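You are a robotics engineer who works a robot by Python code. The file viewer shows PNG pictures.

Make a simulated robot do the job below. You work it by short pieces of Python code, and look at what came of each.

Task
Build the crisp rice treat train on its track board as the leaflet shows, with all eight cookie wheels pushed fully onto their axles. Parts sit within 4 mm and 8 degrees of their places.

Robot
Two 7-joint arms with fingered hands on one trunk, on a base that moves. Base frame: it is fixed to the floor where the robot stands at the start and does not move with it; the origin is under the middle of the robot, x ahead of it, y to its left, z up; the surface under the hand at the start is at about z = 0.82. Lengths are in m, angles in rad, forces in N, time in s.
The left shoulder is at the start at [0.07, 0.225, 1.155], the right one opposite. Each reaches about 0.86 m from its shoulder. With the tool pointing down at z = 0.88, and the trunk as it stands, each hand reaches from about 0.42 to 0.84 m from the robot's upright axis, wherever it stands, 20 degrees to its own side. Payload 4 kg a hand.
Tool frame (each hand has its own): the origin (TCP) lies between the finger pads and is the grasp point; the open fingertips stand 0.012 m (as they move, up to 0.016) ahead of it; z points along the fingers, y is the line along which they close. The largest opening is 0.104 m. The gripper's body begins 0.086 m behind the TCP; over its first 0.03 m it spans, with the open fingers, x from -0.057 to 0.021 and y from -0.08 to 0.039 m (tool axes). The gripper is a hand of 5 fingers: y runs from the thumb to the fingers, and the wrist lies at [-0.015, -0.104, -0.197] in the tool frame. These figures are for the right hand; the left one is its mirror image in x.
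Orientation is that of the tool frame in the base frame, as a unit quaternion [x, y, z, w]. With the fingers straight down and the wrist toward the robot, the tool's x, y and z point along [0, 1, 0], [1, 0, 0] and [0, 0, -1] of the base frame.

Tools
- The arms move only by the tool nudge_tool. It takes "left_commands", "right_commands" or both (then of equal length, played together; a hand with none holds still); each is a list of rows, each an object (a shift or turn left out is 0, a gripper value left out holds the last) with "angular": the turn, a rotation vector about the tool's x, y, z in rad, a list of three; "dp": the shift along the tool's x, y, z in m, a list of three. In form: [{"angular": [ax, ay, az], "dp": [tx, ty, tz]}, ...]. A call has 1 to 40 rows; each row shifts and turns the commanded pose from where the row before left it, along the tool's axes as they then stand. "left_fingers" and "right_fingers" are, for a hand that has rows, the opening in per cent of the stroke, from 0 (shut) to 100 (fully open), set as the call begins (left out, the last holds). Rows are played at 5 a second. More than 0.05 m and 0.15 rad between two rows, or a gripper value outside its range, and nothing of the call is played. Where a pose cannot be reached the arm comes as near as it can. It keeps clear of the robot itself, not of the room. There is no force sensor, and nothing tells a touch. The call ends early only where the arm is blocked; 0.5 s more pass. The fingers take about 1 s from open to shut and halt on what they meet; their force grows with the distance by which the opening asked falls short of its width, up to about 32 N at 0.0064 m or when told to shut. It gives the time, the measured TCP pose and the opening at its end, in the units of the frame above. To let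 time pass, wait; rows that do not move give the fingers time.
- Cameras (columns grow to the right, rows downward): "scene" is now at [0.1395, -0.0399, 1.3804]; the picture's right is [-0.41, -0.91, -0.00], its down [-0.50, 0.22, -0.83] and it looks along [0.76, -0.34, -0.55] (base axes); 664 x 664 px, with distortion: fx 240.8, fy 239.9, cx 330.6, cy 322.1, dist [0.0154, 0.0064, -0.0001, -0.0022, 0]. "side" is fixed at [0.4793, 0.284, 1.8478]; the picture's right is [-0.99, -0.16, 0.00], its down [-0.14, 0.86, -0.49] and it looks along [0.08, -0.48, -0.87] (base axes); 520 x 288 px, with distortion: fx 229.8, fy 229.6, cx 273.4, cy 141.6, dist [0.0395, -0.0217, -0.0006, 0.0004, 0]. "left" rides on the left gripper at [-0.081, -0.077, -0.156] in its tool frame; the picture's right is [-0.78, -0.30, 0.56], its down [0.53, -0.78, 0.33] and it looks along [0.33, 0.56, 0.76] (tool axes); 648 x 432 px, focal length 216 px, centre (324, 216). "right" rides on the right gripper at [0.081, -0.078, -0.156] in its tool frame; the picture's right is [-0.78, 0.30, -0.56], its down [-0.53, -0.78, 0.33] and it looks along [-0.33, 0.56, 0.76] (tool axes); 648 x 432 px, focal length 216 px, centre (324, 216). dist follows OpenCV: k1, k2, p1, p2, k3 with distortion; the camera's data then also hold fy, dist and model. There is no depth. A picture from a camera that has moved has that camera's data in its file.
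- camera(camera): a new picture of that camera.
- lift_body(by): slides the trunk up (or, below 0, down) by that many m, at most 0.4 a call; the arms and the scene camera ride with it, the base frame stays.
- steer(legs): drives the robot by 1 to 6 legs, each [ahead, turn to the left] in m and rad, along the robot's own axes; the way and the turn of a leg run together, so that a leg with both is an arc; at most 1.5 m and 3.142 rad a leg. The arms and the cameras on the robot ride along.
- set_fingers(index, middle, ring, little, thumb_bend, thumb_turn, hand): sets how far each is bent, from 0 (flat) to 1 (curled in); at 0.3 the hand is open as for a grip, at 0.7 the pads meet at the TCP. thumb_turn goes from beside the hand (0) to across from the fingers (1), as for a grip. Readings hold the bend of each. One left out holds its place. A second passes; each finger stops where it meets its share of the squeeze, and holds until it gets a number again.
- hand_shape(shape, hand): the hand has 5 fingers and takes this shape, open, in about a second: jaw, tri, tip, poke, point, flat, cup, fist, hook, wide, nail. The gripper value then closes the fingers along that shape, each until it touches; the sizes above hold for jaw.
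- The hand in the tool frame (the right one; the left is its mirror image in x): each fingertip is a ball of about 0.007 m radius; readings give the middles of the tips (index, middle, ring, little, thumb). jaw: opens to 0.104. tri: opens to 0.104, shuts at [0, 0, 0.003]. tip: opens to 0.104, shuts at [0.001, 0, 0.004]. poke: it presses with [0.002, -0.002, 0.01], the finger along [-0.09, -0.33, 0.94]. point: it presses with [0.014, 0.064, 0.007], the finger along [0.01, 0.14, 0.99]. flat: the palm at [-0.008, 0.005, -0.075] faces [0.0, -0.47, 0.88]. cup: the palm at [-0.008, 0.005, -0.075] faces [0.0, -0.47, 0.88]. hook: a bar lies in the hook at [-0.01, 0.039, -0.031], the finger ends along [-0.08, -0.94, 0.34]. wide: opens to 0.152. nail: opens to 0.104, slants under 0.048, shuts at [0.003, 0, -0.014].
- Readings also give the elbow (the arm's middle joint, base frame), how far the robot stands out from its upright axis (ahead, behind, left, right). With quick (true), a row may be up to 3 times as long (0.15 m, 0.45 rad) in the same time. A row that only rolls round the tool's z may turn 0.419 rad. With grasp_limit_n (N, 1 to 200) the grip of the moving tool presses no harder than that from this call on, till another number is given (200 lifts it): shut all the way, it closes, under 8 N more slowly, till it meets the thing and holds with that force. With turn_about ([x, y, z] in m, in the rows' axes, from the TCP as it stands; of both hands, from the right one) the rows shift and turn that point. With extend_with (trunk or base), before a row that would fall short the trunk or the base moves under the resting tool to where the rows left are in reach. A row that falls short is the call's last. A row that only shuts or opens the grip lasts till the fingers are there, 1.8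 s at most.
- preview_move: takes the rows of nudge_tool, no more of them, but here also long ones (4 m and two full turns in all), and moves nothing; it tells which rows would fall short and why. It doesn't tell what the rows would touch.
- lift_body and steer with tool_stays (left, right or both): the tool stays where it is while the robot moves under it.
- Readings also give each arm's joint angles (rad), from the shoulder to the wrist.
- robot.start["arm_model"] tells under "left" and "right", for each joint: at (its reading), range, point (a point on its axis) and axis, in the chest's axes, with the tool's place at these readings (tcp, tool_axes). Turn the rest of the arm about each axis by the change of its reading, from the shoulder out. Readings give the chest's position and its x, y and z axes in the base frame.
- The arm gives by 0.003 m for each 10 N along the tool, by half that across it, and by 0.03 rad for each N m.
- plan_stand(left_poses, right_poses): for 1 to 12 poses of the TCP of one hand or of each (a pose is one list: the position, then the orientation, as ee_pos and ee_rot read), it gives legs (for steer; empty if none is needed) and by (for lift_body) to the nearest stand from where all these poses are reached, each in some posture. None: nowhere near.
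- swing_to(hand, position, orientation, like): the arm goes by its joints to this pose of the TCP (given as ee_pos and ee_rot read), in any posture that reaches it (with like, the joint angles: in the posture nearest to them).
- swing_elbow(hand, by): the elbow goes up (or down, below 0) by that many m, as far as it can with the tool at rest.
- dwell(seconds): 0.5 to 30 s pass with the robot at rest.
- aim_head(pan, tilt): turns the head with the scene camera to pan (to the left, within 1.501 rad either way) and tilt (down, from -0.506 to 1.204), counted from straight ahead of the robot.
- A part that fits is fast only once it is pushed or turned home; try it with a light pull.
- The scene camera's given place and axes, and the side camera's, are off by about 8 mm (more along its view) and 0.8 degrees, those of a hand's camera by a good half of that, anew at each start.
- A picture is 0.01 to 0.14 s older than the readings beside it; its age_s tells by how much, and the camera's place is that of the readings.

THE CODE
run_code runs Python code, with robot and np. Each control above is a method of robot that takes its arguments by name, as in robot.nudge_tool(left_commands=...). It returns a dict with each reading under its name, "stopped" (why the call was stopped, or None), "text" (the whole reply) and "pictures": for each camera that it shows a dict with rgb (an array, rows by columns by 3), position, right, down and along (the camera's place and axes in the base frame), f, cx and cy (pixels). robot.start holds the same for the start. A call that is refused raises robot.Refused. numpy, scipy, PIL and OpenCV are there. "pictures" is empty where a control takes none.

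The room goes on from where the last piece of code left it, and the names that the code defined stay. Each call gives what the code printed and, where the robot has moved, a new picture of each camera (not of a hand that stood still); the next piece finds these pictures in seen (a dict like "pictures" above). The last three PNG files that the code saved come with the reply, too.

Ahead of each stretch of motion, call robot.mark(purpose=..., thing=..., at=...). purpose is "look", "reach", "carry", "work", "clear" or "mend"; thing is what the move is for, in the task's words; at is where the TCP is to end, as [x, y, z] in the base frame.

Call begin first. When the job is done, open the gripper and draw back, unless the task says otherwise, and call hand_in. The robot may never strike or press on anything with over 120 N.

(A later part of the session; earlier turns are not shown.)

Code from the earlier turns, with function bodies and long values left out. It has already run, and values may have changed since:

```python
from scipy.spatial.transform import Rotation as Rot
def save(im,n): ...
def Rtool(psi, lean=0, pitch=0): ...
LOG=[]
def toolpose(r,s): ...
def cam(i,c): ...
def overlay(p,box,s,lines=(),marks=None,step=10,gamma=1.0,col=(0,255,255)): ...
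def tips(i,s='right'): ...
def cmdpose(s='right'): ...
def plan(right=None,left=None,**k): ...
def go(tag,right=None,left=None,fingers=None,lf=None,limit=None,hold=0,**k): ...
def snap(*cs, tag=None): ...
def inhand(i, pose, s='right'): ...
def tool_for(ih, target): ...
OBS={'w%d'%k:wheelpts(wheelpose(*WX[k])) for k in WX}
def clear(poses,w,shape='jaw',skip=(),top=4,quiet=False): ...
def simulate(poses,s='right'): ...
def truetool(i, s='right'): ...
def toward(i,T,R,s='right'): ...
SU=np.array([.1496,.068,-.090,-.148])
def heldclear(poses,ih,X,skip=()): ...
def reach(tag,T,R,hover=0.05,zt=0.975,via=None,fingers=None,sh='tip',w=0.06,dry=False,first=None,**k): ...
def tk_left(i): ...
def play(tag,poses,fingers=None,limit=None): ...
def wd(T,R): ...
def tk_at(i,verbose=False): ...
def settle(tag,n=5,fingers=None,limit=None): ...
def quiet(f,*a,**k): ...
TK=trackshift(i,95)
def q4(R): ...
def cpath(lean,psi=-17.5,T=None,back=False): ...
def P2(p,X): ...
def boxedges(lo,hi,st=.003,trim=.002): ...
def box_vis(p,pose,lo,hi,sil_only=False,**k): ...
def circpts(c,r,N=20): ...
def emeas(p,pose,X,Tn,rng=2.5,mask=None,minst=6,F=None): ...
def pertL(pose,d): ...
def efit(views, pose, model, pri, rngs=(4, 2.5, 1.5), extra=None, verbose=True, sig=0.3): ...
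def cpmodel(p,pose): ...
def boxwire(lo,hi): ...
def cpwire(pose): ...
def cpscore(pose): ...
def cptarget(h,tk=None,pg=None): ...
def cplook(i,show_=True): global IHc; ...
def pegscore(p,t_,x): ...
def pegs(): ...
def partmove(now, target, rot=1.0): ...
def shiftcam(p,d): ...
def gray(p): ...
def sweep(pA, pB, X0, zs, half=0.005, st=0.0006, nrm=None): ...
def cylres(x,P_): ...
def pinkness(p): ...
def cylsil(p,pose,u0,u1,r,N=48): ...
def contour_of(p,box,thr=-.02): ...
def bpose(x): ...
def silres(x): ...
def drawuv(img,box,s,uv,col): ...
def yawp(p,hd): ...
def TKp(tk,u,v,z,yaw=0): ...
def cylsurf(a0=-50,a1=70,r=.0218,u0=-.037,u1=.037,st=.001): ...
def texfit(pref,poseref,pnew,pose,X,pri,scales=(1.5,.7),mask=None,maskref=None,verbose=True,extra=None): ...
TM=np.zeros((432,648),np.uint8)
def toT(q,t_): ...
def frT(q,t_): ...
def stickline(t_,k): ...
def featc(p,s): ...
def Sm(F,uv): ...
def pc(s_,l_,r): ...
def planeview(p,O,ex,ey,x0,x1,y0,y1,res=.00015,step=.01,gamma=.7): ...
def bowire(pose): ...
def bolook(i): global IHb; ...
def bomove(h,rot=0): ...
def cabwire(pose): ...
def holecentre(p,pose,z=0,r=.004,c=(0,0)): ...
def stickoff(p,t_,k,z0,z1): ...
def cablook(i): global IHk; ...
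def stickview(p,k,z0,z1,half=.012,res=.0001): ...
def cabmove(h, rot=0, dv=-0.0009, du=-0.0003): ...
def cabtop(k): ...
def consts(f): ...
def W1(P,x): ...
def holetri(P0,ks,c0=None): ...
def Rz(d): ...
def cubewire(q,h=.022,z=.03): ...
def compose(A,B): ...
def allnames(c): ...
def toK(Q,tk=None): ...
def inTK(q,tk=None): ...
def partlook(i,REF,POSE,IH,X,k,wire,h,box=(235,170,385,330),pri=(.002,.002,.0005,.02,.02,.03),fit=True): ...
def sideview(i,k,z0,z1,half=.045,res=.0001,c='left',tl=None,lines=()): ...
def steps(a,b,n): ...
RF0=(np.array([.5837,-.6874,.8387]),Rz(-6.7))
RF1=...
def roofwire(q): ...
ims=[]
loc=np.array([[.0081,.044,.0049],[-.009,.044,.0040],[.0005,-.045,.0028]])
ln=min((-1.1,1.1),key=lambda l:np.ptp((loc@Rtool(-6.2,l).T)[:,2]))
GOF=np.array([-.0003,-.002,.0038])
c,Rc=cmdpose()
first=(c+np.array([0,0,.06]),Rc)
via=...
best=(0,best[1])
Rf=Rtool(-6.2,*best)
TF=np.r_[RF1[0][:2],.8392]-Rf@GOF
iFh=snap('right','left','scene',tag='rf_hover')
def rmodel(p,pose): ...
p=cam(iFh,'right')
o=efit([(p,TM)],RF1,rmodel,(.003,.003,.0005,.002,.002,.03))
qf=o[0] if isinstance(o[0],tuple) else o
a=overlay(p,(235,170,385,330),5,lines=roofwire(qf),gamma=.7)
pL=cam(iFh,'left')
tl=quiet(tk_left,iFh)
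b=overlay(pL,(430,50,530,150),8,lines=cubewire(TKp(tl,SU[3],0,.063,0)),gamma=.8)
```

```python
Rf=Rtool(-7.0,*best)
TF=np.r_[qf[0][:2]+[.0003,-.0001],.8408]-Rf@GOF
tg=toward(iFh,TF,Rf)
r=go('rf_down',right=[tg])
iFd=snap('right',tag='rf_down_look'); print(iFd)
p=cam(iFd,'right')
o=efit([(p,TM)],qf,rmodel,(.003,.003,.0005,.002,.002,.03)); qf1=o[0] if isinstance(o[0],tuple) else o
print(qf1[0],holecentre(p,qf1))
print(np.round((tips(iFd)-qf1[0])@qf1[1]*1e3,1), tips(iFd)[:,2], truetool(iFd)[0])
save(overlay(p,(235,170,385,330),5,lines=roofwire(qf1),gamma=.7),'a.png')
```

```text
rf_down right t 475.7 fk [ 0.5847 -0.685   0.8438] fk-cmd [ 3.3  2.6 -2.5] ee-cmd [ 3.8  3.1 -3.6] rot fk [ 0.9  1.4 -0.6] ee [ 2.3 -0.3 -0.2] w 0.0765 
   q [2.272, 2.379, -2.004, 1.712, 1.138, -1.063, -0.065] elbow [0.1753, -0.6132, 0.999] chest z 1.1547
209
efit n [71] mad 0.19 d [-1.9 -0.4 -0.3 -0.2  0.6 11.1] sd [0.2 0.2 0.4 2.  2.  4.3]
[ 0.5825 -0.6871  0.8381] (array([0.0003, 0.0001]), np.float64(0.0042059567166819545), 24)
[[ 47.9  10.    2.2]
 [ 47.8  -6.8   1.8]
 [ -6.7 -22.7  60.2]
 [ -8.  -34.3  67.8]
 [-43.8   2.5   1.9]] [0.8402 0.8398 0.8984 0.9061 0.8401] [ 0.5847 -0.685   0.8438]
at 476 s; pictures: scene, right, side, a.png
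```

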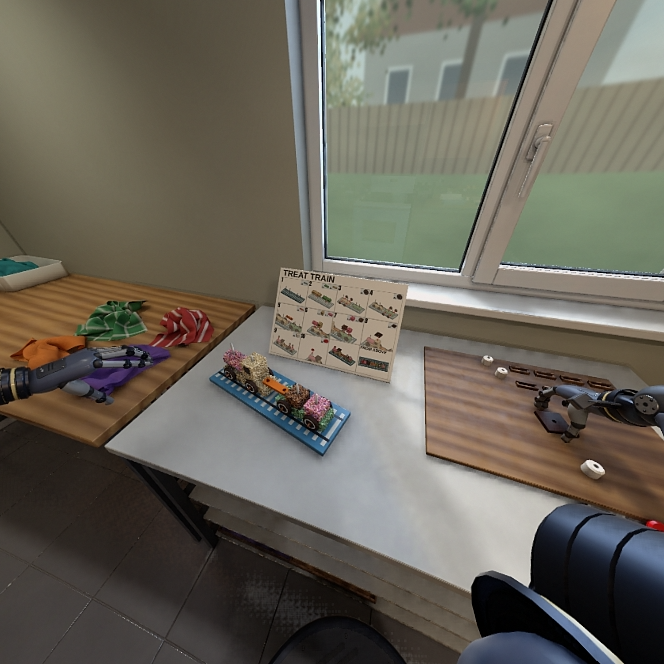

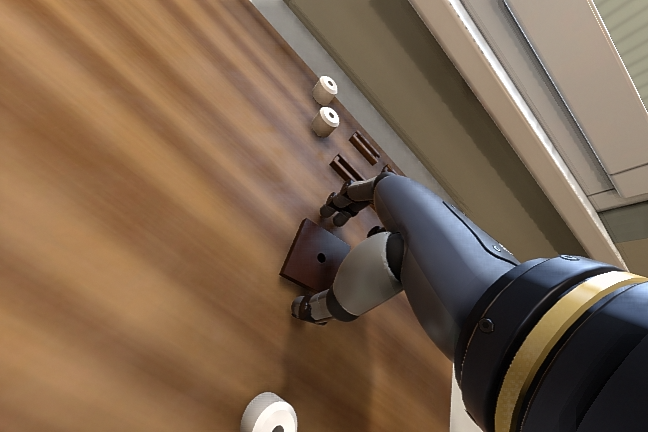

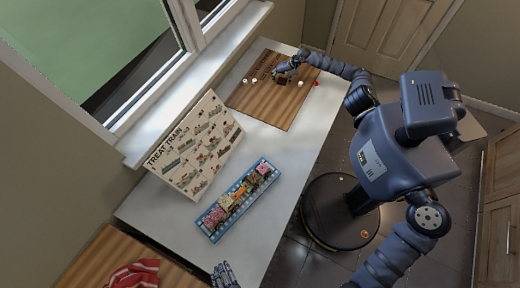

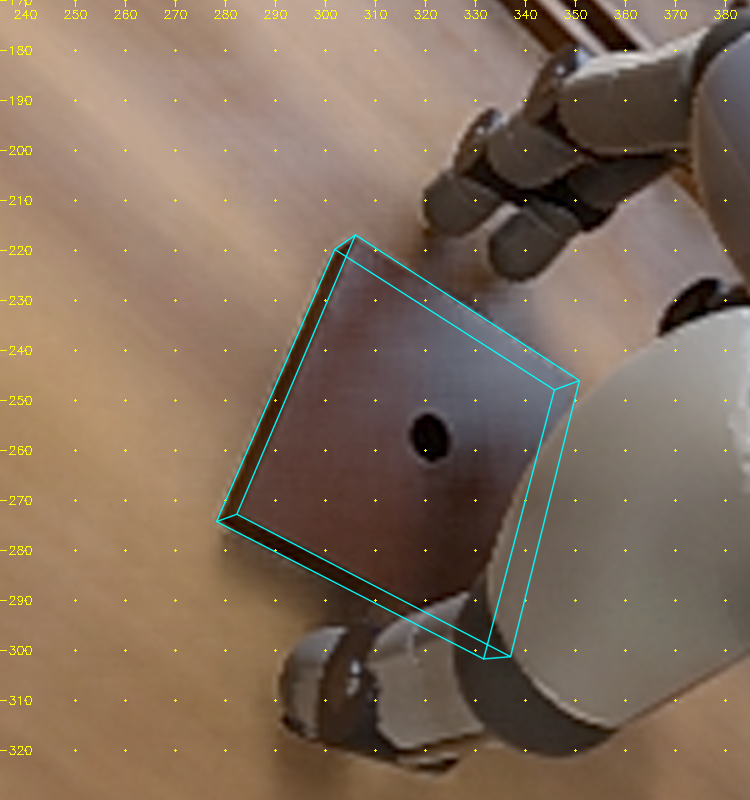

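```python
c,Rc=cmdpose()
d=qf1[1]@np.array([0,-.0017,-.0013])
r=go('rf_grip',right=[(c+d,Rc)],fingers=0,limit=12,hold=5)
r=settle('rf_grip_s',3)
iFg=snap('right',tag='rf_grip_look'); print(iFg)
p=cam(iFg,'right')
o=efit([(p,TM)],qf1,rmodel,(.003,.003,.0005,.01,.01,.05)); qf2=o[0] if isinstance(o[0],tuple) else o
print(qf2[0],holecentre(p,qf2))
print(np.round((tips(iFg)-qf2[0])@qf2[1]*1e3,1), tips(iFg)[:,2], truetool(iFg)[0])
save(overlay(p,(235,170,385,330),5,lines=roofwire(qf2),gamma=.7),'a.png')
```

```text
rf_grip right t 477.3 fk [ 0.5853 -0.6859  0.8447] fk-cmd [ 4.2  3.1 -0.3] ee-cmd [ 4.   1.7 -2.5] rot fk [0.4 2.4 0.1] ee [ 1.   1.2 -1.9] w 0.0518 
   q [2.272, 2.375, -2.002, 1.707, 1.141, -1.065, -0.068] elbow [0.1784, -0.6173, 1.0008] chest z 1.1546
rf_grip_s t 478.1 w 0.0488 tips [[0.0078, 0.0294, 0.0037], [0.0002, -0.0369, 0.0026]] [0.53, 0.53, 1.0, 1.0, 0.5, 1.0]
211
efit n [62] mad 0.15 d [-1.6  0.1 -0.2 -5.5  3.  19.6] sd [0.2 0.2 0.4 8.8 7.  4.9]
[ 0.5809 -0.6868  0.8379] (array([ 0.0002, -0.0002]), np.float64(0.0042196187865661), 23)
[[ 32.6   8.2   3. ]
 [ 31.4  -8.6   3.2]
 [ -5.6 -24.1  68.8]
 [ -5.5 -35.6  72.5]
 [-33.9   2.2   3.4]] [0.8407 0.8411 0.9069 0.9107 0.8414] [ 0.584  -0.686   0.8442]
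at 478 s; pictures: scene, right, side, a.png
```

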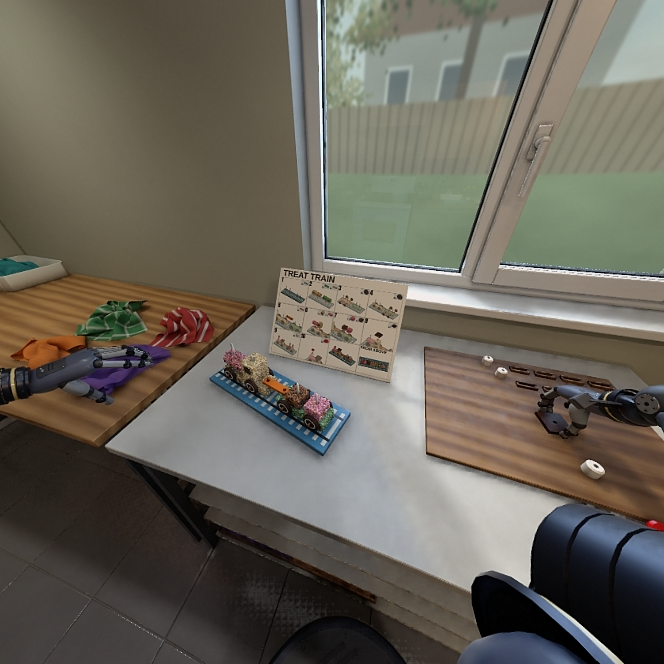

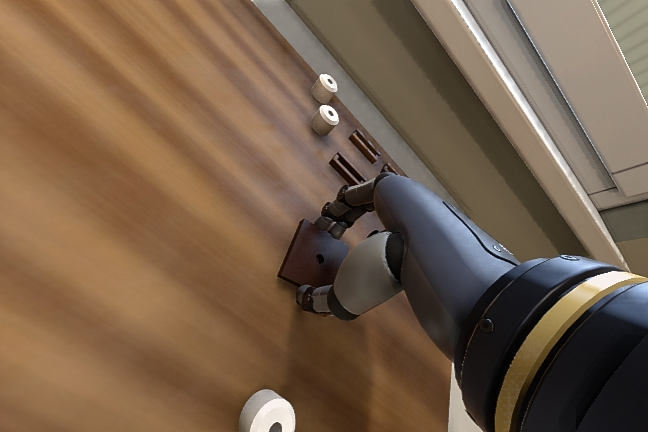

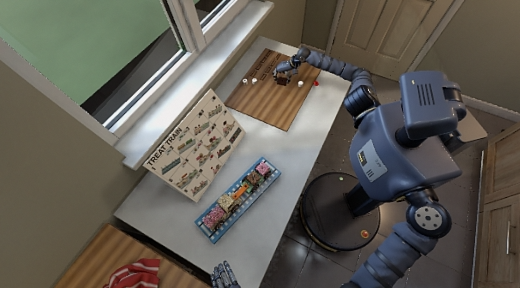

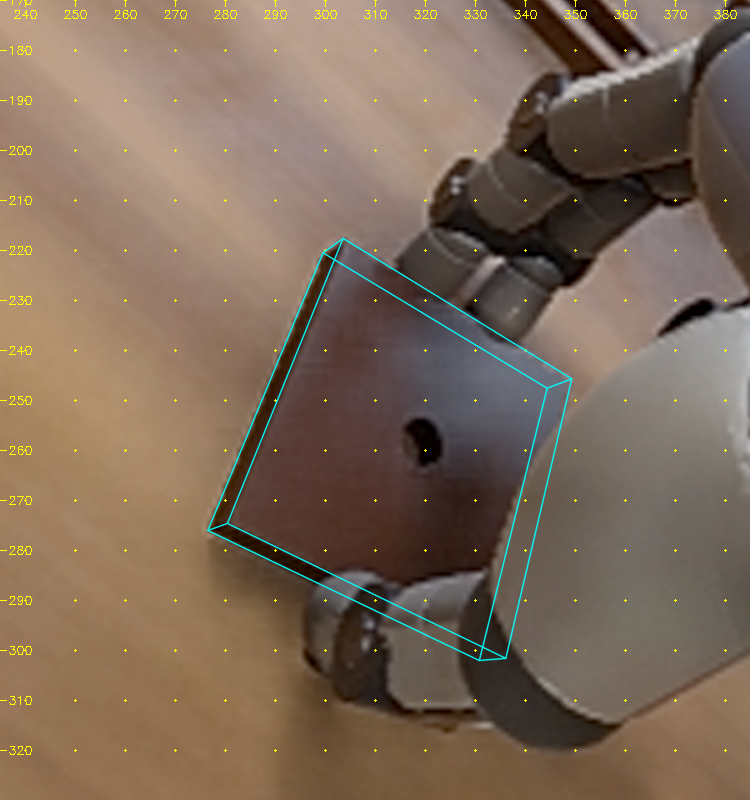

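```python
c,Rc=cmdpose()
r=play('rf_ease',[(c+np.array([0,0,z]),Rc) for z in (0,0,-.0006,-.0012,-.0012,-.0012,-.0012)],fingers=61)
i=snap('right',tag='rf_ease_look'); print(i)
p=cam(i,'right')
o=efit([(p,TM)],qf2,rmodel,(.003,.003,.0005,.002,.002,.05)); qf1=o[0] if isinstance(o[0],tuple) else o
print(qf1[0],holecentre(p,qf1))
print(np.round((tips(i)-qf1[0])@qf1[1]*1e3,1), tips(i)[:,2], truetool(i)[0])
save(overlay(p,(235,170,385,330),5,lines=roofwire(qf1),gamma=.7),'a.png')
```

```text
rf_ease right t 480.8 fk [ 0.5855 -0.6863  0.8446] fk-cmd [4.2 2.4 0.7] ee-cmd [5.6 1.4 0.1] rot fk [ 3.1  5.  -1.4] ee [ 1.3  6.8 -2. ] w 0.0661 
   q [2.271, 2.372, -2.002, 1.702, 1.145, -1.066, -0.068] elbow [0.1769, -0.6172, 1.0035] chest z 1.1546
212
efit n [63] mad 0.36 d [ 1.8  0.2  1.  -0.3 -1.4  8.4] sd [0.2 0.2 0.4 2.  2.  4.8]
[ 0.5827 -0.6867  0.8389] (array([0.0018, 0.    ]), np.float64(0.003946147404464034), 23)
[[ 41.5   8.3   2.5]
 [ 41.7  -9.6   2.3]
 [ -5.  -24.8  60.6]
 [ -7.4 -36.9  67.7]
 [-38.7   1.6   2. ]] [0.8411 0.8411 0.8997 0.9069 0.841 ] [ 0.5855 -0.6863  0.8446]
at 481 s; pictures: scene, right, side, a.png
```

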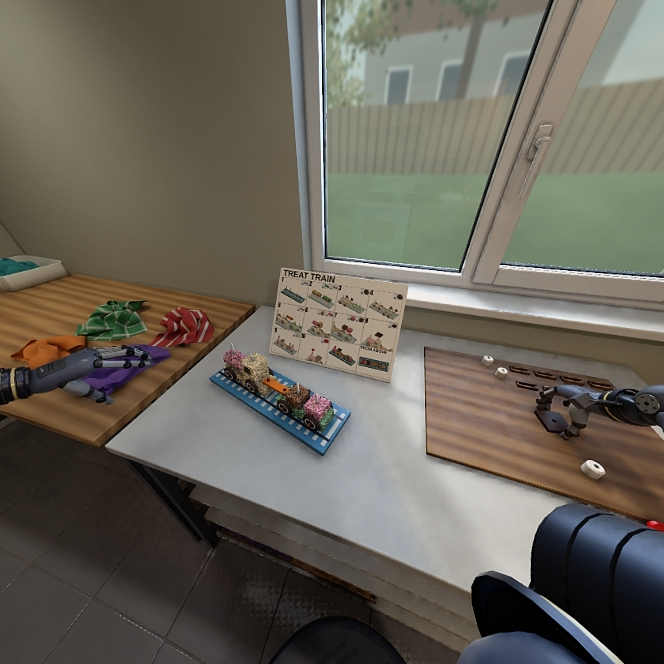

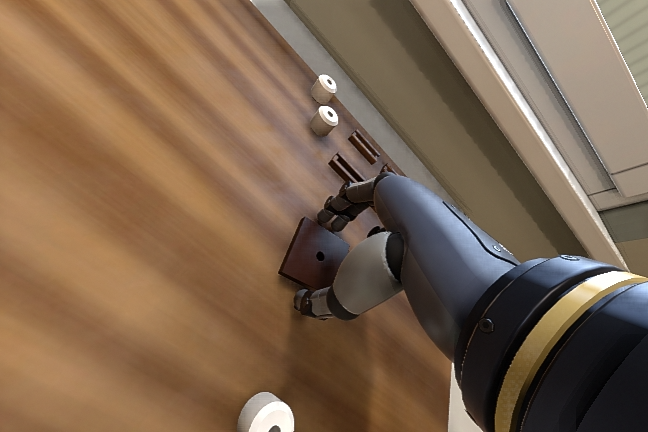

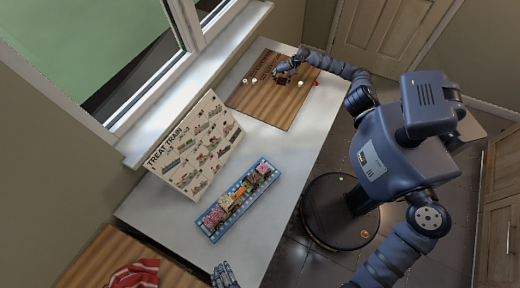

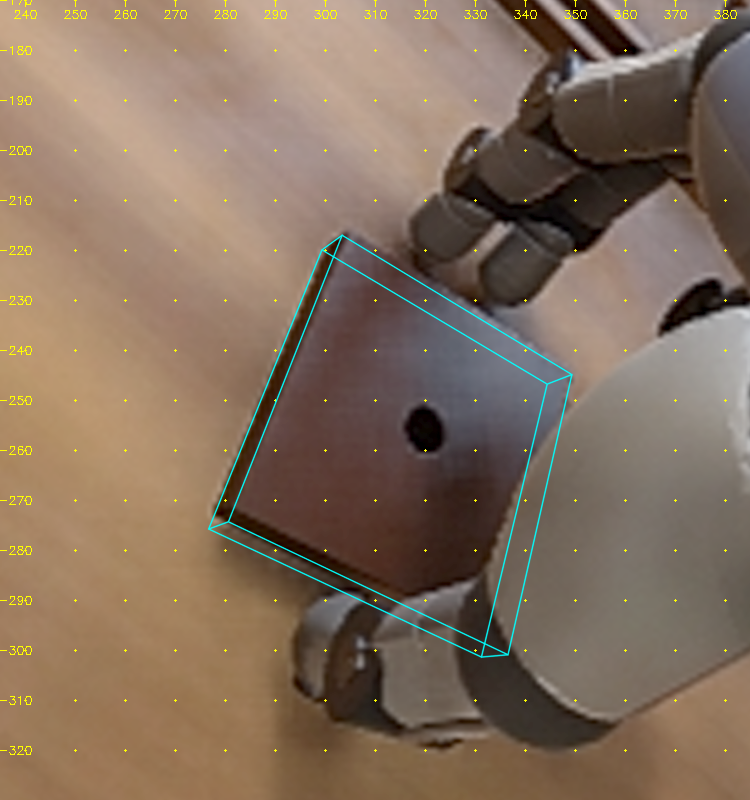

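```python
c,Rc=cmdpose()
r=play('rf_grip2',[(c+np.array([0,0,.0017]),Rc)]*5,fingers=0,limit=14)
r=settle('rf_grip2_s',2)
iFg=snap('right',tag='rf_grip2_look'); print(iFg)
p=cam(iFg,'right')
o=efit([(p,TM)],(np.r_[qf2[0][:2],.8382],qf2[1]),rmodel,(.003,.003,.0005,.005,.005,.05)); qf2=o[0] if isinstance(o[0],tuple) else o
print(qf2[0],holecentre(p,qf2))
print(np.round((tips(iFg)-qf2[0])@qf2[1]*1e3,1), tips(iFg)[:,2], truetool(iFg)[0],cmdpose()[0])
save(overlay(p,(235,170,385,330),5,lines=roofwire(qf2),gamma=.7),'a.png')
```

```text
rf_grip2 right t 482.1 fk [ 0.5838 -0.6863  0.8449] fk-cmd [ 3.1  2.7 -0.7] ee-cmd [ 3.1  2.5 -0.7] rot fk [ 1.1  5.8 -0.5] ee [ 2.8  8.2 -1.6] w 0.0648 
   q [2.269, 2.375, -2.0, 1.707, 1.143, -1.068, -0.068] elbow [0.1772, -0.6148, 1.004] chest z 1.1546
rf_grip2_s t 482.6 w 0.0645 tips [[0.0088, 0.0385, 0.0038], [-0.0004, -0.0414, 0.0032]] [0.45, 0.46, 0.95, 0.96, 0.45, 0.99]
214
efit n [64] mad 0.98 d [  1.2   1.5   0.2  -4.9  -0.9 -33.9] sd [0.2 0.2 0.5 4.8 4.7 6.1]
[ 0.5823 -0.6854  0.8384] (array([ 0.0002, -0.0008]), np.float64(0.0031975053249927586), 12)
[[ 40.1   8.7   3.3]
 [ 41.4  -9.3   2.4]
 [ -4.9 -26.5  61.3]
 [ -6.5 -37.3  67.7]
 [-39.7  -1.4   2.8]] [0.8414 0.8408 0.9001 0.9066 0.8414] [ 0.5839 -0.6862  0.8449] [ 0.5807 -0.6889  0.8456]
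at 483 s; pictures: scene, side, a.png
```

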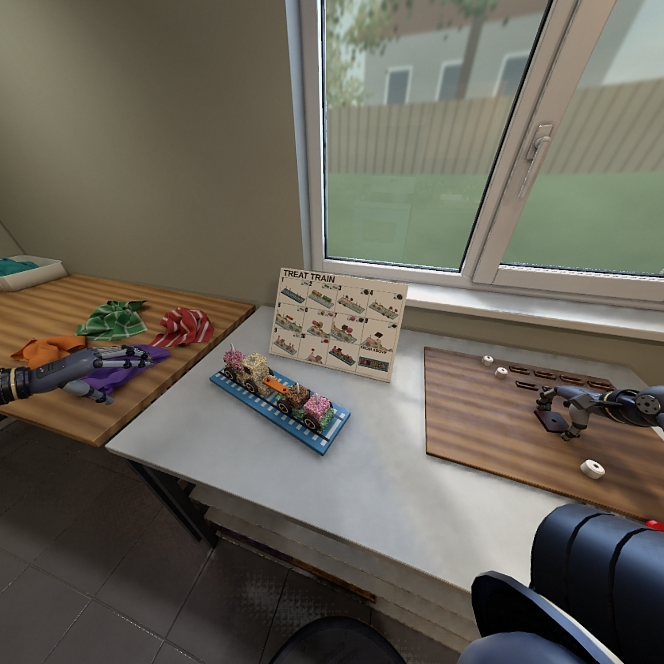

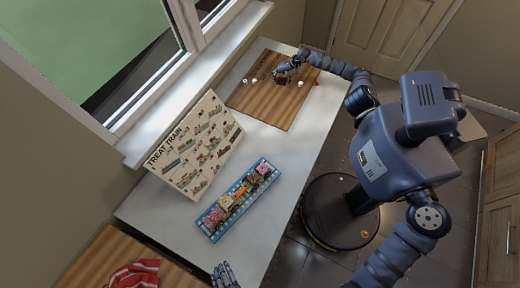

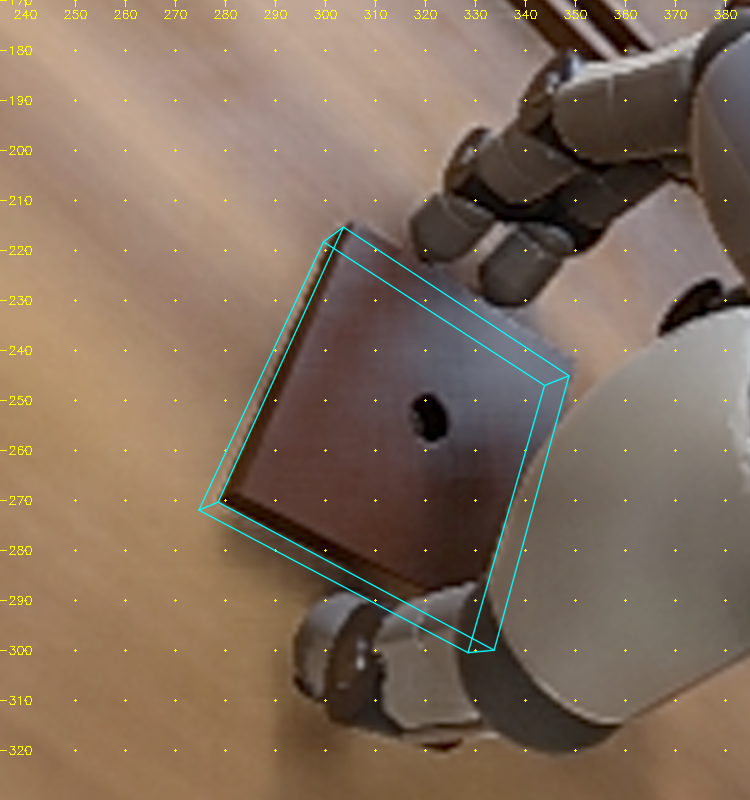

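```python
c,Rc=cmdpose()
r=play('rf_grip3',[(c+np.array([0,0,.0018]),Rc)]*6,fingers=0,limit=14)
iFg=snap('right',tag='rf_grip3_look'); print(iFg)
p=cam(iFg,'right')
h=holecentre(p,(np.r_[.583,-.6868,.8382],Rz(-6.5))); print(h)
o=efit([(p,TM)],(np.r_[.583,-.6868,.8382]+Rz(-6.5)@np.r_[h[0],0],Rz(-6.5)),rmodel,(.003,.003,.0005,.005,.005,.05)); qf2=o[0] if isinstance(o[0],tuple) else o
print(qf2[0],holecentre(p,qf2))
print(np.round((tips(iFg)-qf2[0])@qf2[1]*1e3,1), tips(iFg)[:,2], truetool(iFg)[0],cmdpose()[0])
save(overlay(p,(235,170,385,330),5,lines=roofwire(qf2),gamma=.7),'a.png')
```

```text
rf_grip3 right t 483.9 fk [ 0.5847 -0.6863  0.8459] fk-cmd [ 3.4  2.9 -1.5] ee-cmd [ 3.2  3.3 -2.1] rot fk [1.2 2.3 0.1] ee [ 1.   1.2 -1.9] w 0.063 
   q [2.267, 2.375, -1.997, 1.709, 1.145, -1.066, -0.068] elbow [0.1779, -0.617, 1.0025] chest z 1.1546
215
(array([ 0.0025, -0.0004]), np.float64(0.003797682820138608), 15)
efit n [73] mad 0.21 d [-0.6  0.2  0.2 -1.2 -0.1  3.3] sd [0.2 0.2 0.4 4.7 4.4 4.3]
[ 0.5848 -0.6872  0.8384] (array([ 0.0003, -0.0001]), np.float64(0.004210194140433524), 24)
[[ 38.4   9.3   4.1]
 [ 39.4  -8.7   3.4]
 [ -7.3 -24.3  62.5]
 [ -9.1 -35.   69. ]
 [-38.7   1.6   3.4]] [0.8425 0.8418 0.901  0.9075 0.8418] [ 0.5847 -0.6863  0.8459] [ 0.5813 -0.6892  0.8474]
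at 484 s; pictures: scene, side, a.png
```

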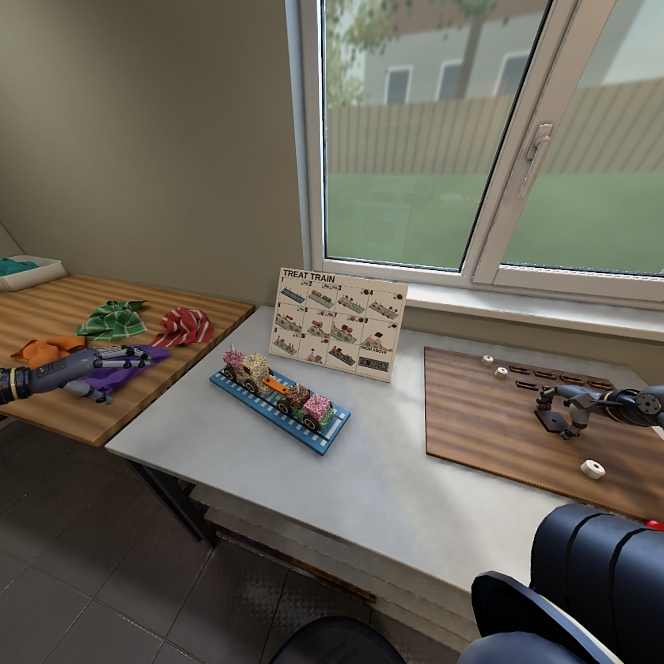

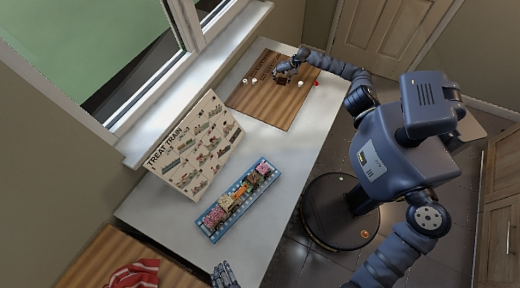

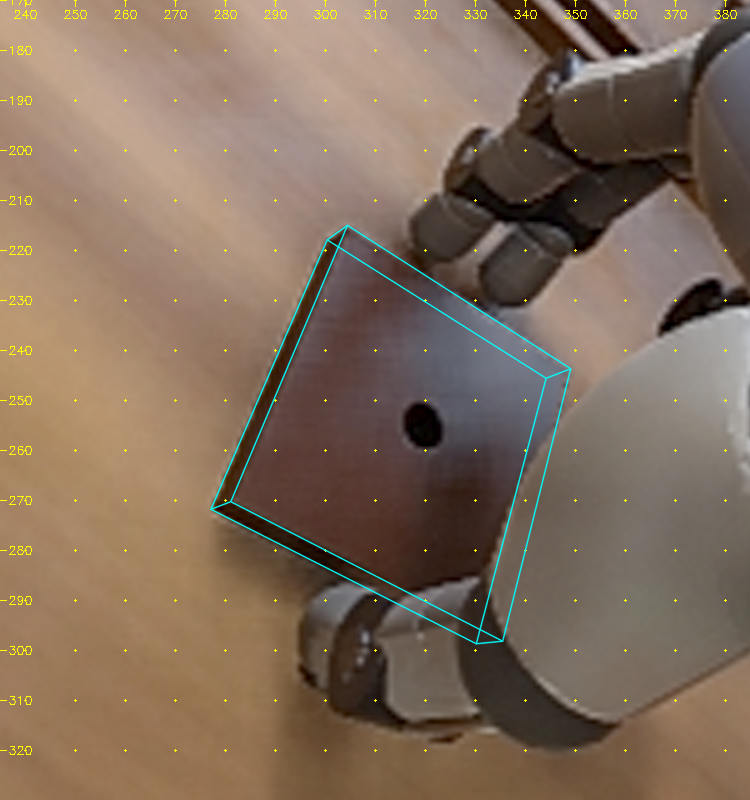

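```python
for k in list(range(151,157))+list(range(208,216)):
    L=LOG[k]; T,R=toolpose(L,'right') if True else None
    t=tips(k); lt=(t-T)@R
    cm=L['cmd']['right'][0] if isinstance(L['cmd'],dict) else L['cmd'][0]
    print(k,L['tag'],'w',round(L['right_width'],4),'tipz',np.round(t[[0,1,4],2],4),'loc z',np.round(lt[[0,1,4],2]*1e3,1),'loc y',np.round(lt[[0,1,4],1]*1e3,1),'fk-cmd z',round((T[2]-cm[2])*1e3,1),'ee z',round(L['right_ee_pos'][2],4),L['right_bend'])
```

```text
151 cp_down w 0.0982 tipz [0.8268 0.8274 0.8294] loc z [4.6 4.  1.4] loc y [ 56.6  60.1 -58.5] fk-cmd z 0.0 ee z 0.8303 [0.31, 0.3, 0.95, 0.96, 0.33, 0.97]
152 cp_down2 w 0.103 tipz [0.8258 0.8273 0.8264] loc z [4.6 3.2 1.4] loc y [ 56.6  59.9 -58.5] fk-cmd z 1.1 ee z 0.8305 [0.31, 0.29, 0.95, 0.96, 0.3, 0.97]
153 cp_grip w 0.0919 tipz [0.8259 0.8278 0.8257] loc z [4.5 2.7 2.6] loc y [ 50.4  57.3 -54.7] fk-cmd z 1.3 ee z 0.83 [0.35, 0.32, 0.95, 0.96, 0.39, 0.98]
154 cp_grip2 w 0.0848 tipz [0.827  0.8272 0.827 ] loc z [4.  3.7 2.8] loc y [ 56.5  49.6 -47.6] fk-cmd z 2.2 ee z 0.8312 [0.32, 0.37, 0.95, 0.96, 0.41, 0.99]
155 cp_ease w 0.0827 tipz [0.8261 0.8287 0.8283] loc z [5.2 2.6 2.3] loc y [ 50.4  49.6 -44.5] fk-cmd z 1.2 ee z 0.8312 [0.35, 0.38, 1.0, 1.0, 0.42, 0.99]
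156 cp_lift w 0.0829 tipz [0.8521 0.8537 0.8542] loc z [5.2 3.7 2.3] loc y [ 50.4  48.5 -44.5] fk-cmd z -2.8 ee z 0.8583 [0.35, 0.38, 1.0, 1.0, 0.42, 0.99]
208 rf_reach w 0.0766 tipz [0.8851 0.8847 0.8842] loc z [4.2 4.6 3.2] loc y [ 45.9  45.9 -45.7] fk-cmd z -1.7 ee z 0.8874 [0.4, 0.4, 0.95, 0.96, 0.41, 0.99]
209 rf_down w 0.0765 tipz [0.8402 0.8398 0.8401] loc z [4.2 4.6 3.2] loc y [ 45.9  45.9 -45.7] fk-cmd z -2.5 ee z 0.8428 [0.4, 0.4, 0.95, 0.96, 0.41, 0.99]
210 rf_grip w 0.0518 tipz [0.8414 0.8415 0.8408] loc z [3.7 3.6 3.5] loc y [ 29.4  30.6 -38.3] fk-cmd z -0.3 ee z 0.8426 [0.52, 0.52, 0.95, 0.96, 0.48, 1.0]
211 rf_grip_s w 0.0488 tipz [0.8407 0.8411 0.8414] loc z [3.7 3.3 2.6] loc y [ 29.4  28.6 -36.9] fk-cmd z -0.8 ee z 0.8439 [0.53, 0.53, 1.0, 1.0, 0.5, 1.0]
212 rf_ease w 0.0661 tipz [0.8411 0.8411 0.841 ] loc z [3.8 3.8 3.2] loc y [ 38.5  39.3 -41.4] fk-cmd z 0.7 ee z 0.844 [0.45, 0.45, 0.95, 0.96, 0.44, 0.99]
213 rf_grip2 w 0.0648 tipz [0.8414 0.8415 0.8414] loc z [3.8 3.7 3.2] loc y [ 38.5  38.3 -41.4] fk-cmd z -0.7 ee z 0.8449 [0.45, 0.46, 0.95, 0.96, 0.45, 0.99]
214 rf_grip2_s w 0.0645 tipz [0.8414 0.8408 0.8414] loc z [3.8 4.5 3.2] loc y [ 38.5  39.6 -41.4] fk-cmd z -0.6 ee z 0.8449 [0.45, 0.46, 0.95, 0.96, 0.45, 0.99]
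215 rf_grip3 w 0.063 tipz [0.8425 0.8418 0.8418] loc z [3.8 4.5 3.6] loc y [ 38.5  39.6 -38.6] fk-cmd z -1.5 ee z 0.8453 [0.45, 0.46, 0.95, 0.96, 0.46, 0.99]
at 484 s; pictures: none, as the robot has not moved
```

```python
c,Rc=cmdpose()
r=play('rf_grip4',[(c+np.array([0,0,.0012]),Rc)]*6,fingers=0,limit=16)
iFg=snap('right',tag='rf_grip4_look'); print(iFg)
p=cam(iFg,'right')
h=holecentre(p,(np.r_[.583,-.6868,.8384],Rz(-6.5))); print(h)
o=efit([(p,TM)],(np.r_[.583,-.6868,.8384]+Rz(-6.5)@np.r_[h[0],0],Rz(-6.5)),rmodel,(.003,.003,.0005,.005,.005,.05)); qf2=o[0] if isinstance(o[0],tuple) else o
print(qf2[0],holecentre(p,qf2))
print(np.round((tips(iFg)-qf2[0])@qf2[1]*1e3,1), tips(iFg)[:,2], truetool(iFg)[0],cmdpose()[0])
save(overlay(p,(235,170,385,330),5,lines=roofwire(qf2),gamma=.7),'a.png')
```

```text
rf_grip4 right t 487.6 fk [ 0.5846 -0.6868  0.8464] fk-cmd [ 3.3  2.6 -2.1] ee-cmd [ 3.3  1.1 -3. ] rot fk [ 2.3  2.4 -2.3] ee [ 1.   1.2 -1.7] w 0.063 
   q [2.267, 2.375, -1.995, 1.709, 1.145, -1.068, -0.066] elbow [0.1779, -0.617, 1.0025] chest z 1.1546
216
(array([ 0.0018, -0.0007]), np.float64(0.004120318311829633), 23)
efit n [70] mad 0.19 d [-0.4  0.2  0.1 -1.4  0.5 -4.3] sd [0.2 0.2 0.4 4.7 4.4 4.3]
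[ 0.5844 -0.6875  0.8385] (array([ 0.0003, -0.0001]), np.float64(0.004266990275188823), 24)
[[ 38.7   9.3   4.6]
 [ 39.7  -8.7   3.9]
 [ -6.9 -24.5  63. ]
 [ -8.6 -35.2  69.5]
 [-38.4   1.3   3.9]] [0.8431 0.8424 0.9015 0.908  0.8424] [ 0.5846 -0.6868  0.8464] [ 0.5813 -0.6894  0.8486]
at 488 s; pictures: scene, side, a.png
```

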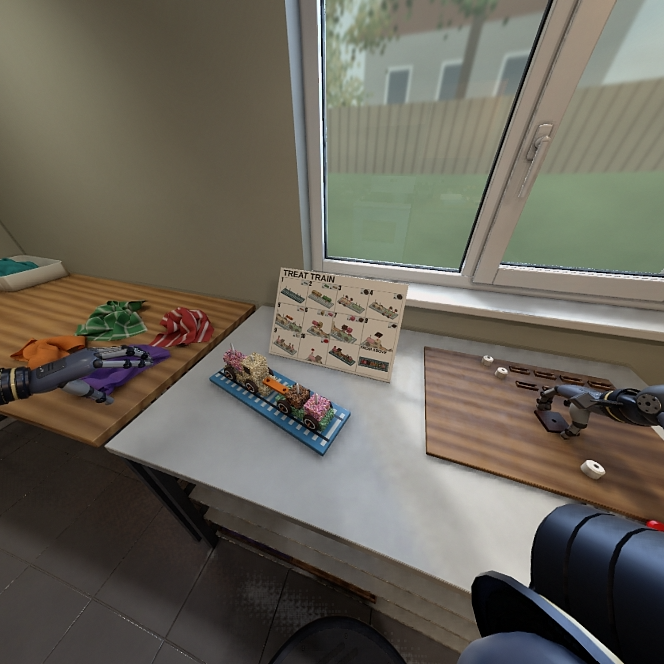

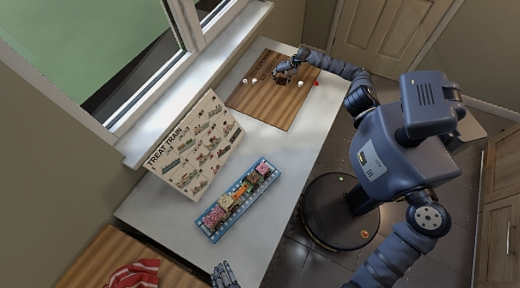

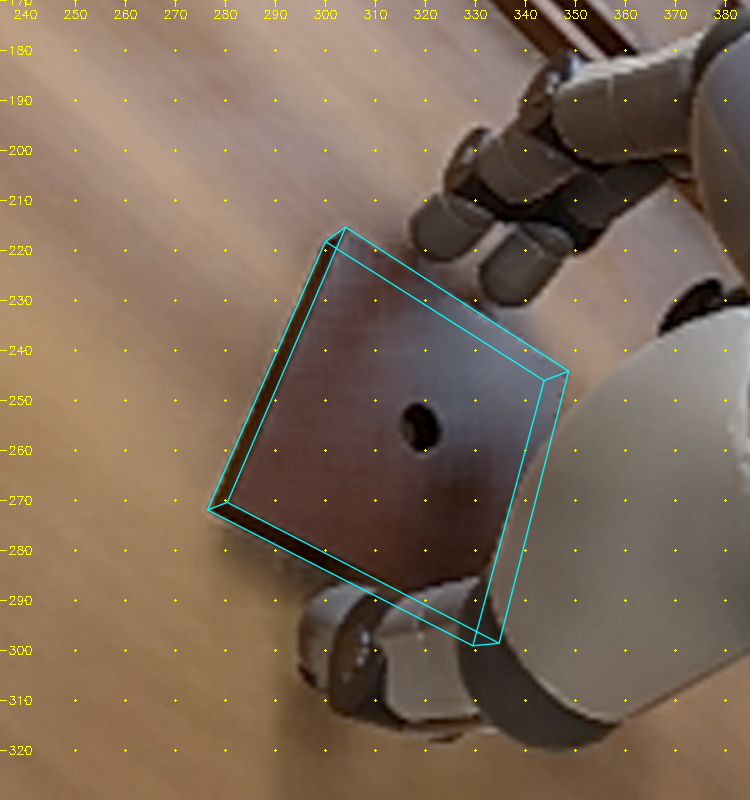

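```python
c,Rc=cmdpose()
robot.mark(purpose='mend',thing='chocolate roof',at=[.584,-.687,.844])
r=play('rf_reopen',[(c+np.array([0,0,z]),Rc) for z in (0,0,0,-.001,-.002,-.002,-.002)],fingers=74)
print(np.round(tips(len(LOG)-1)[:,2],4))
c,Rc=cmdpose()
r=play('rf_grip5',[(c,Rc)]*7,fingers=0,limit=14)
iFg=snap('right',tag='rf_grip5_look'); print(iFg)
p=cam(iFg,'right')
h=holecentre(p,(np.r_[.582,-.6868,.8384],Rz(-6.5))); print(h)
o=efit([(p,TM)],(np.r_[.582,-.6868,.8384]+Rz(-6.5)@np.r_[h[0],0],Rz(-6.5)),rmodel,(.003,.003,.0005,.005,.005,.05)); qf2=o[0] if isinstance(o[0],tuple) else o
print(qf2[0],holecentre(p,qf2))
print(np.round((tips(iFg)-qf2[0])@qf2[1]*1e3,1), tips(iFg)[:,2], truetool(iFg)[0],cmdpose()[0])
save(overlay(p,(235,170,385,330),5,lines=roofwire(qf2),gamma=.7),'a.png')
```

```text
rf_reopen right t 490.2 fk [ 0.5839 -0.6881  0.8449] fk-cmd [ 2.6  1.2 -1.6] ee-cmd [ 1.7  1.  -2.2] rot fk [ 0.7  2.5 -1.5] ee [ 1.2  4.  -3.1] w 0.0776 
   q [2.283, 2.382, -1.995, 1.705, 1.138, -1.077, -0.079] elbow [0.176, -0.6114, 0.9992] chest z 1.1544
[0.8411 0.841  0.9001 0.9066 0.8408]
rf_grip5 right t 492.9 fk [ 0.5835 -0.6879  0.8448] fk-cmd [ 2.2  1.3 -1.7] ee-cmd [ 1.9  1.2 -1.8] rot fk [ 2.2  4.2 -3. ] ee [ 1.1  4.  -1.9] w 0.0491 
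   q [2.283, 2.382, -1.995, 1.705, 1.138, -1.079, -0.077] elbow [0.1781, -0.6169, 0.9995] chest z 1.1544
218
(array([ 0.0001, -0.0006]), np.float64(0.004197586361645792), 24)
efit n [64] mad 0.12 d [ -0.3   0.1  -0.1  -1.5   1.7 -13.8] sd [0.2 0.2 0.4 4.7 4.4 4.3]
[ 0.5817 -0.6873  0.8383] (array([ 0.0004, -0.0002]), np.float64(0.004211715845711109), 24)
[[ 32.5   8.    2.6]
 [ 31.8  -9.3   2.6]
 [ -5.2 -25.1  70.6]
 [ -4.8 -37.8  75. ]
 [-33.5  -0.6   2.3]] [0.8408 0.8409 0.9089 0.9133 0.8407] [ 0.5835 -0.6879  0.8448] [ 0.5813 -0.6892  0.8466]
at 493 s; pictures: scene, right, side, a.png
```

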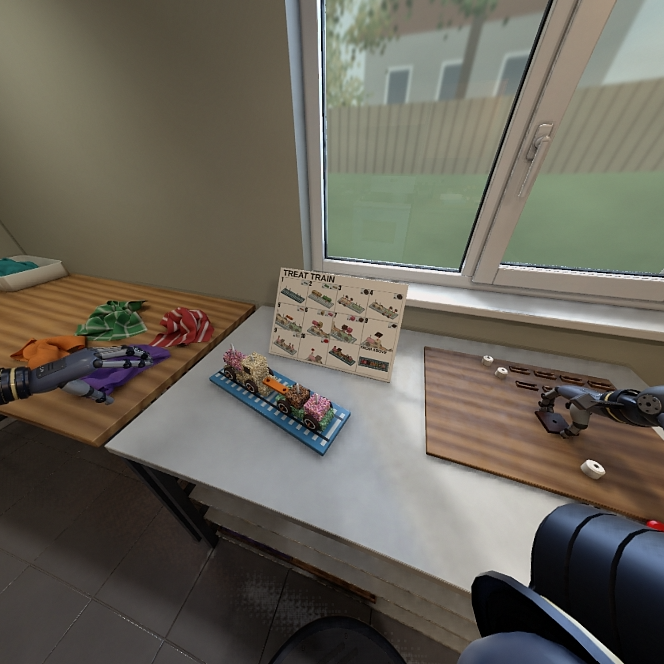

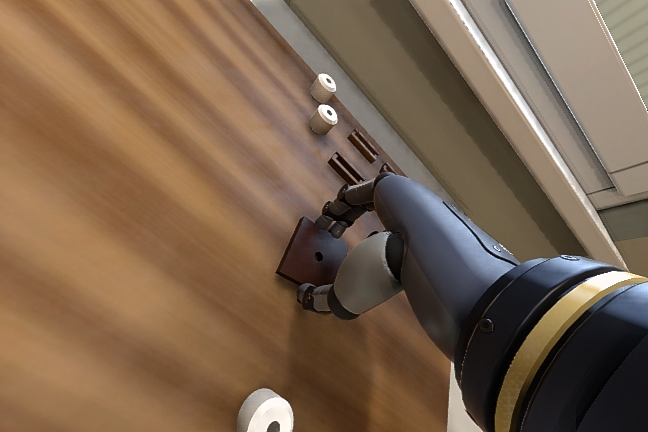

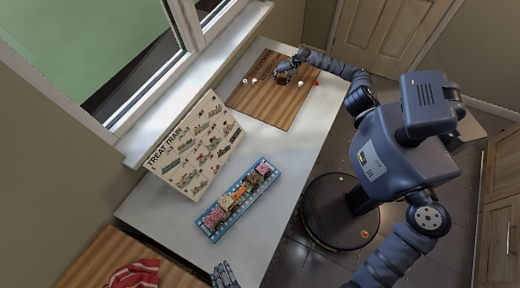

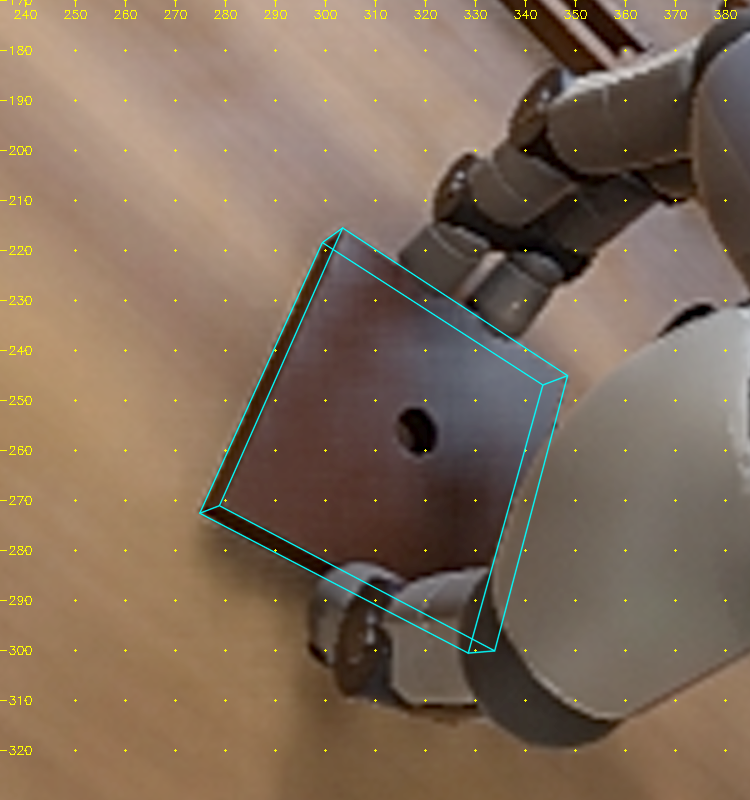

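```python
IHf=inhand(iFg,qf2); print(IHf)
c,Rc=cmdpose()
robot.mark(purpose='carry',thing='chocolate roof',at=[float(x) for x in tool_for(IHf,TKp(TK,SU[1],0,.101,-90))[0]])
r=play('rf_lift',[(c+np.array([0,0,z]),Rc) for z in (.005,.012,.020)])
i=snap('right',tag='rf_lift_look'); print(i)
p=cam(i,'right'); q0=compose(truetool(i),IHf)
o=efit([(p,TM)],q0,rmodel,(.002,.002,.002,.02,.02,.03)); q=o[0] if isinstance(o[0],tuple) else o
print(inhand(i,q)[0],holecentre(p,q),np.round((tips(i)-q[0])@q[1]*1e3,1))
a=overlay(p,(235,170,385,330),5,lines=roofwire(q0),gamma=.7)
save(a,'a.png')
```

```text
(array([ 0.0004, -0.0019,  0.0065]), array([[-0.0029,  1.    ,  0.0017],
       [ 0.9999,  0.0029,  0.0113],
       [ 0.0113,  0.0018, -0.9999]]))
rf_lift right t 494.0 fk [ 0.585  -0.687   0.8642] fk-cmd [ 3.7  2.4 -2.4] ee-cmd [ 3.7  2.2 -2.9] rot fk [ 0.8  1.9 -1.1] ee [ 1.   1.2 -1.7] w 0.049 
   q [2.26, 2.363, -1.951, 1.726, 1.155, -1.112, -0.058] elbow [0.1803, -0.617, 1.0071] chest z 1.1544
219
efit n [76] mad 0.50 d [ -0.2   0.9   0.2 -54.5   1.7 -31. ] sd [ 0.4  0.3  1.  12.2 13.   5.4]
[ 0.0013 -0.0021  0.0063] (array([ 0.0005, -0.0009]), np.float64(0.004107790734012214), 24) [[ 32.4   8.    2.9]
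 [ 32.3  -9.3   2. ]
 [ -3.2 -30.9  70.1]
 [ -3.3 -42.9  75.1]
 [-33.3  -2.6   2. ]]
at 494 s; pictures: scene, right, side, a.png
```

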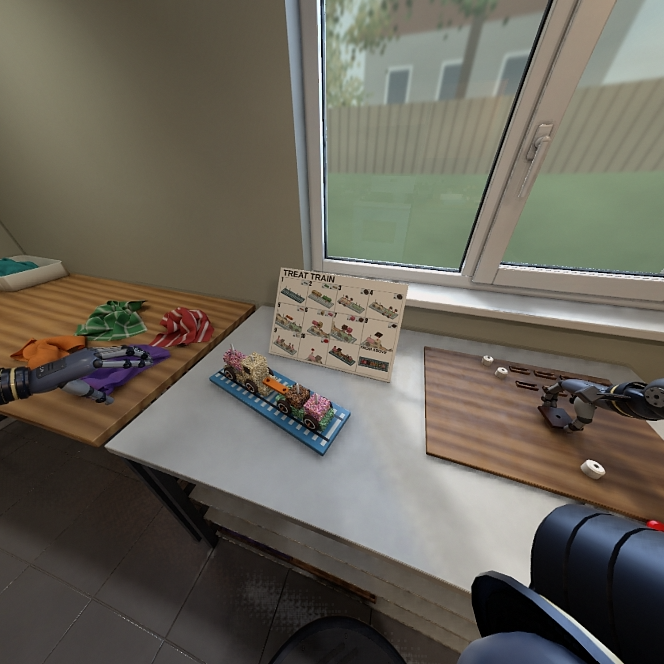

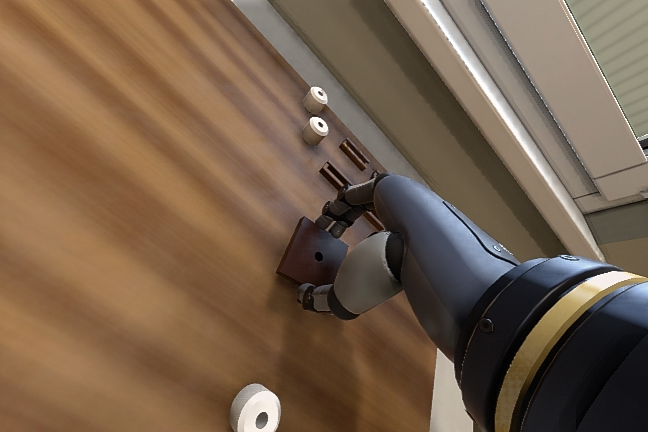

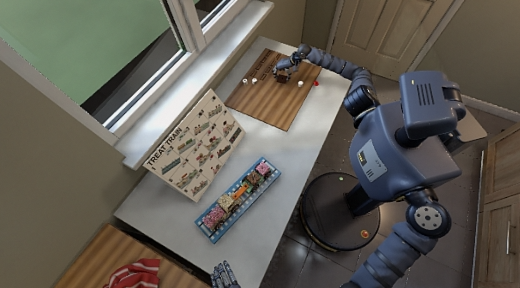

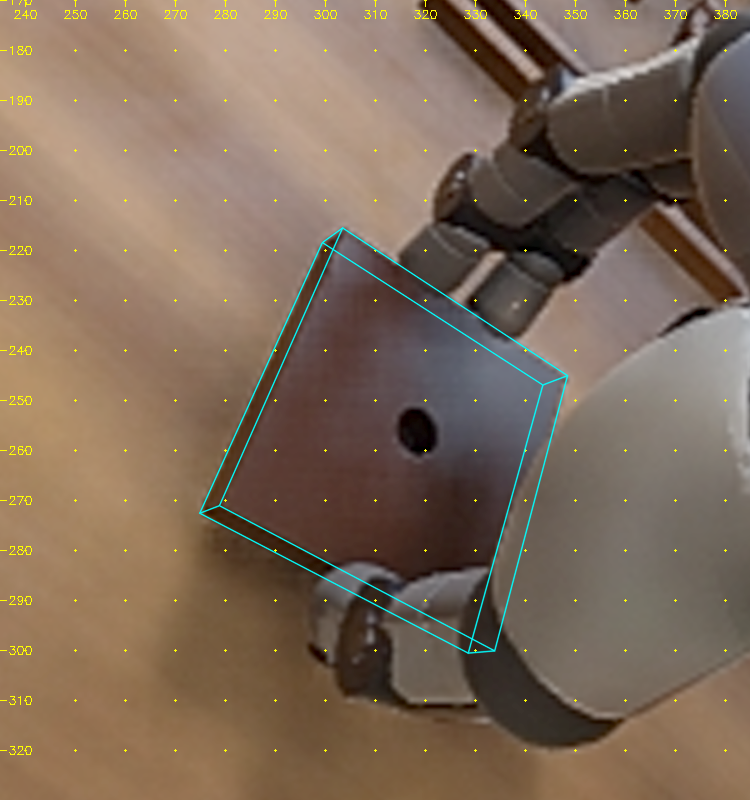

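```python
Tt,Rt=tool_for(IHf,TKp(TK,SU[1],0,.110+.012+.008,-90))
c,Rc=cmdpose(); Th=Tt-np.array([.003,.001,-.002])
wp=[(c+np.array([0,0,.04]),Rc),(np.array([.595,-.58,.955]),Rtool(-11,*best)),(np.array([.63,-.33,1.0]),Rtool(-20,*best)),(np.array([.675,-.04,1.005]),Rt),(Th+np.array([-.008,-.022,.025]),Rt),(Th,Rt)]
OBS.pop('roof',None)
P_=plan(right=wp,blend=.04)['right']; print(len(P_))
Xr=np.array([[x,y,z] for x in (-.028,0,.028) for y in (-.028,0,.028) for z in (-.008,0)])
clear(P_[1:],.056,'tri'); heldclear(P_[2:],IHf,Xr); simulate(P_)
print(np.round([np.linalg.norm(b[0]-a[0])*1e3 for a,b in zip(P_,P_[1:])]))
```

```text
22
clear mm [('s1', 30.5, 14), ('cab_on', 32.4, 14), ('boiler_on', 59.5, 2), ('s2', 62.1, 14)]
held clear mm [('s1', 13.7), ('cab_on', 30.0), ('boiler_on', 46.2), ('s0', 53.9)]
ik err 0.0000 margin 0.14 [ 1.72 -0.03 -1.83  0.93  1.23 -1.69  1.92] elbow z 1.20
[24. 38. 42. 42. 42. 42. 42. 42. 42. 42. 42. 42. 42. 42. 42. 42. 42. 42. 41. 26. 14.]
at 494 s; pictures: none, as the robot has not moved
```

```python
r=go('rf_carry',right=wp,blend=.04)
iFc=snap('right','left','scene',tag='rf_over'); print(iFc)
def flatlook(i,IH,k,wire,h,rh=.004,box=(235,170,385,330),side=(.09,.15)):
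    p=cam(i,'right'); q=compose(truetool(i),IH)
    hc=holecentre(p,q,r=rh); print('hole shift in part',np.round(hc[0]*1e3,1),round(hc[1]*1e3,1),hc[2])
    t_=tk_at(i)
    top=toK(q[0],t_); bot=toK(q[0]+q[1]@np.array([0,0,-h]),t_)
    print('hole top',np.round((top-[SU[k],0,0])*1e3,1),'bottom',np.round((bot-[SU[k],0,0])*1e3,1),'ypr',np.round(Rot.from_matrix(t_[1].T@q[1]).as_euler('ZYX',degrees=True),1))
    a=overlay(p,box,5,lines=wire(q)+[stickline(t_,k)],gamma=.7)
    tl=quiet(tk_left,i); ql=compose(tl,(toK(q[0],t_),t_[1].T@q[1]))
    b=sideview(i,k,side[0],side[1],lines=wire(ql)+[stickline(tl,k)],tl=tl)
    hh=max(len(a),len(b)); pad=lambda m:np.vstack([m,np.zeros((hh-len(m),)+m.shape[1:],m.dtype)])
    save(np.hstack([pad(a),pad(b)]),'a.png')
    return q,t_,tl
qn,tn,tl=flatlook(iFc,IHf,1,roofwire,.008,side=(.08,.15))
```

```text
rf_carry right t 498.8 fk [0.7111 0.0842 0.9701] fk-cmd [ 2.4  2.4 -2.5] ee-cmd [ 3.2  2.  -3.1] rot fk [1.1 2.2 3.5] ee [2.3 2.3 2.8] w 0.0486 
   q [1.754, -0.051, -1.899, 0.902, 1.307, -1.644, 1.911] elbow [0.5153, -0.1655, 1.2056] chest z 1.1505
220
hole shift in part [ 0.2 -0.2] 4.2 24
hole top [ -0.1   0.5 129.5] bottom [ -0.2   0.5 121.5] ypr [-90.    0.2  -0.1]
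ex in track [-0.96  0.29 -0.  ]
at 499 s; pictures: scene, right, side, a.png
```

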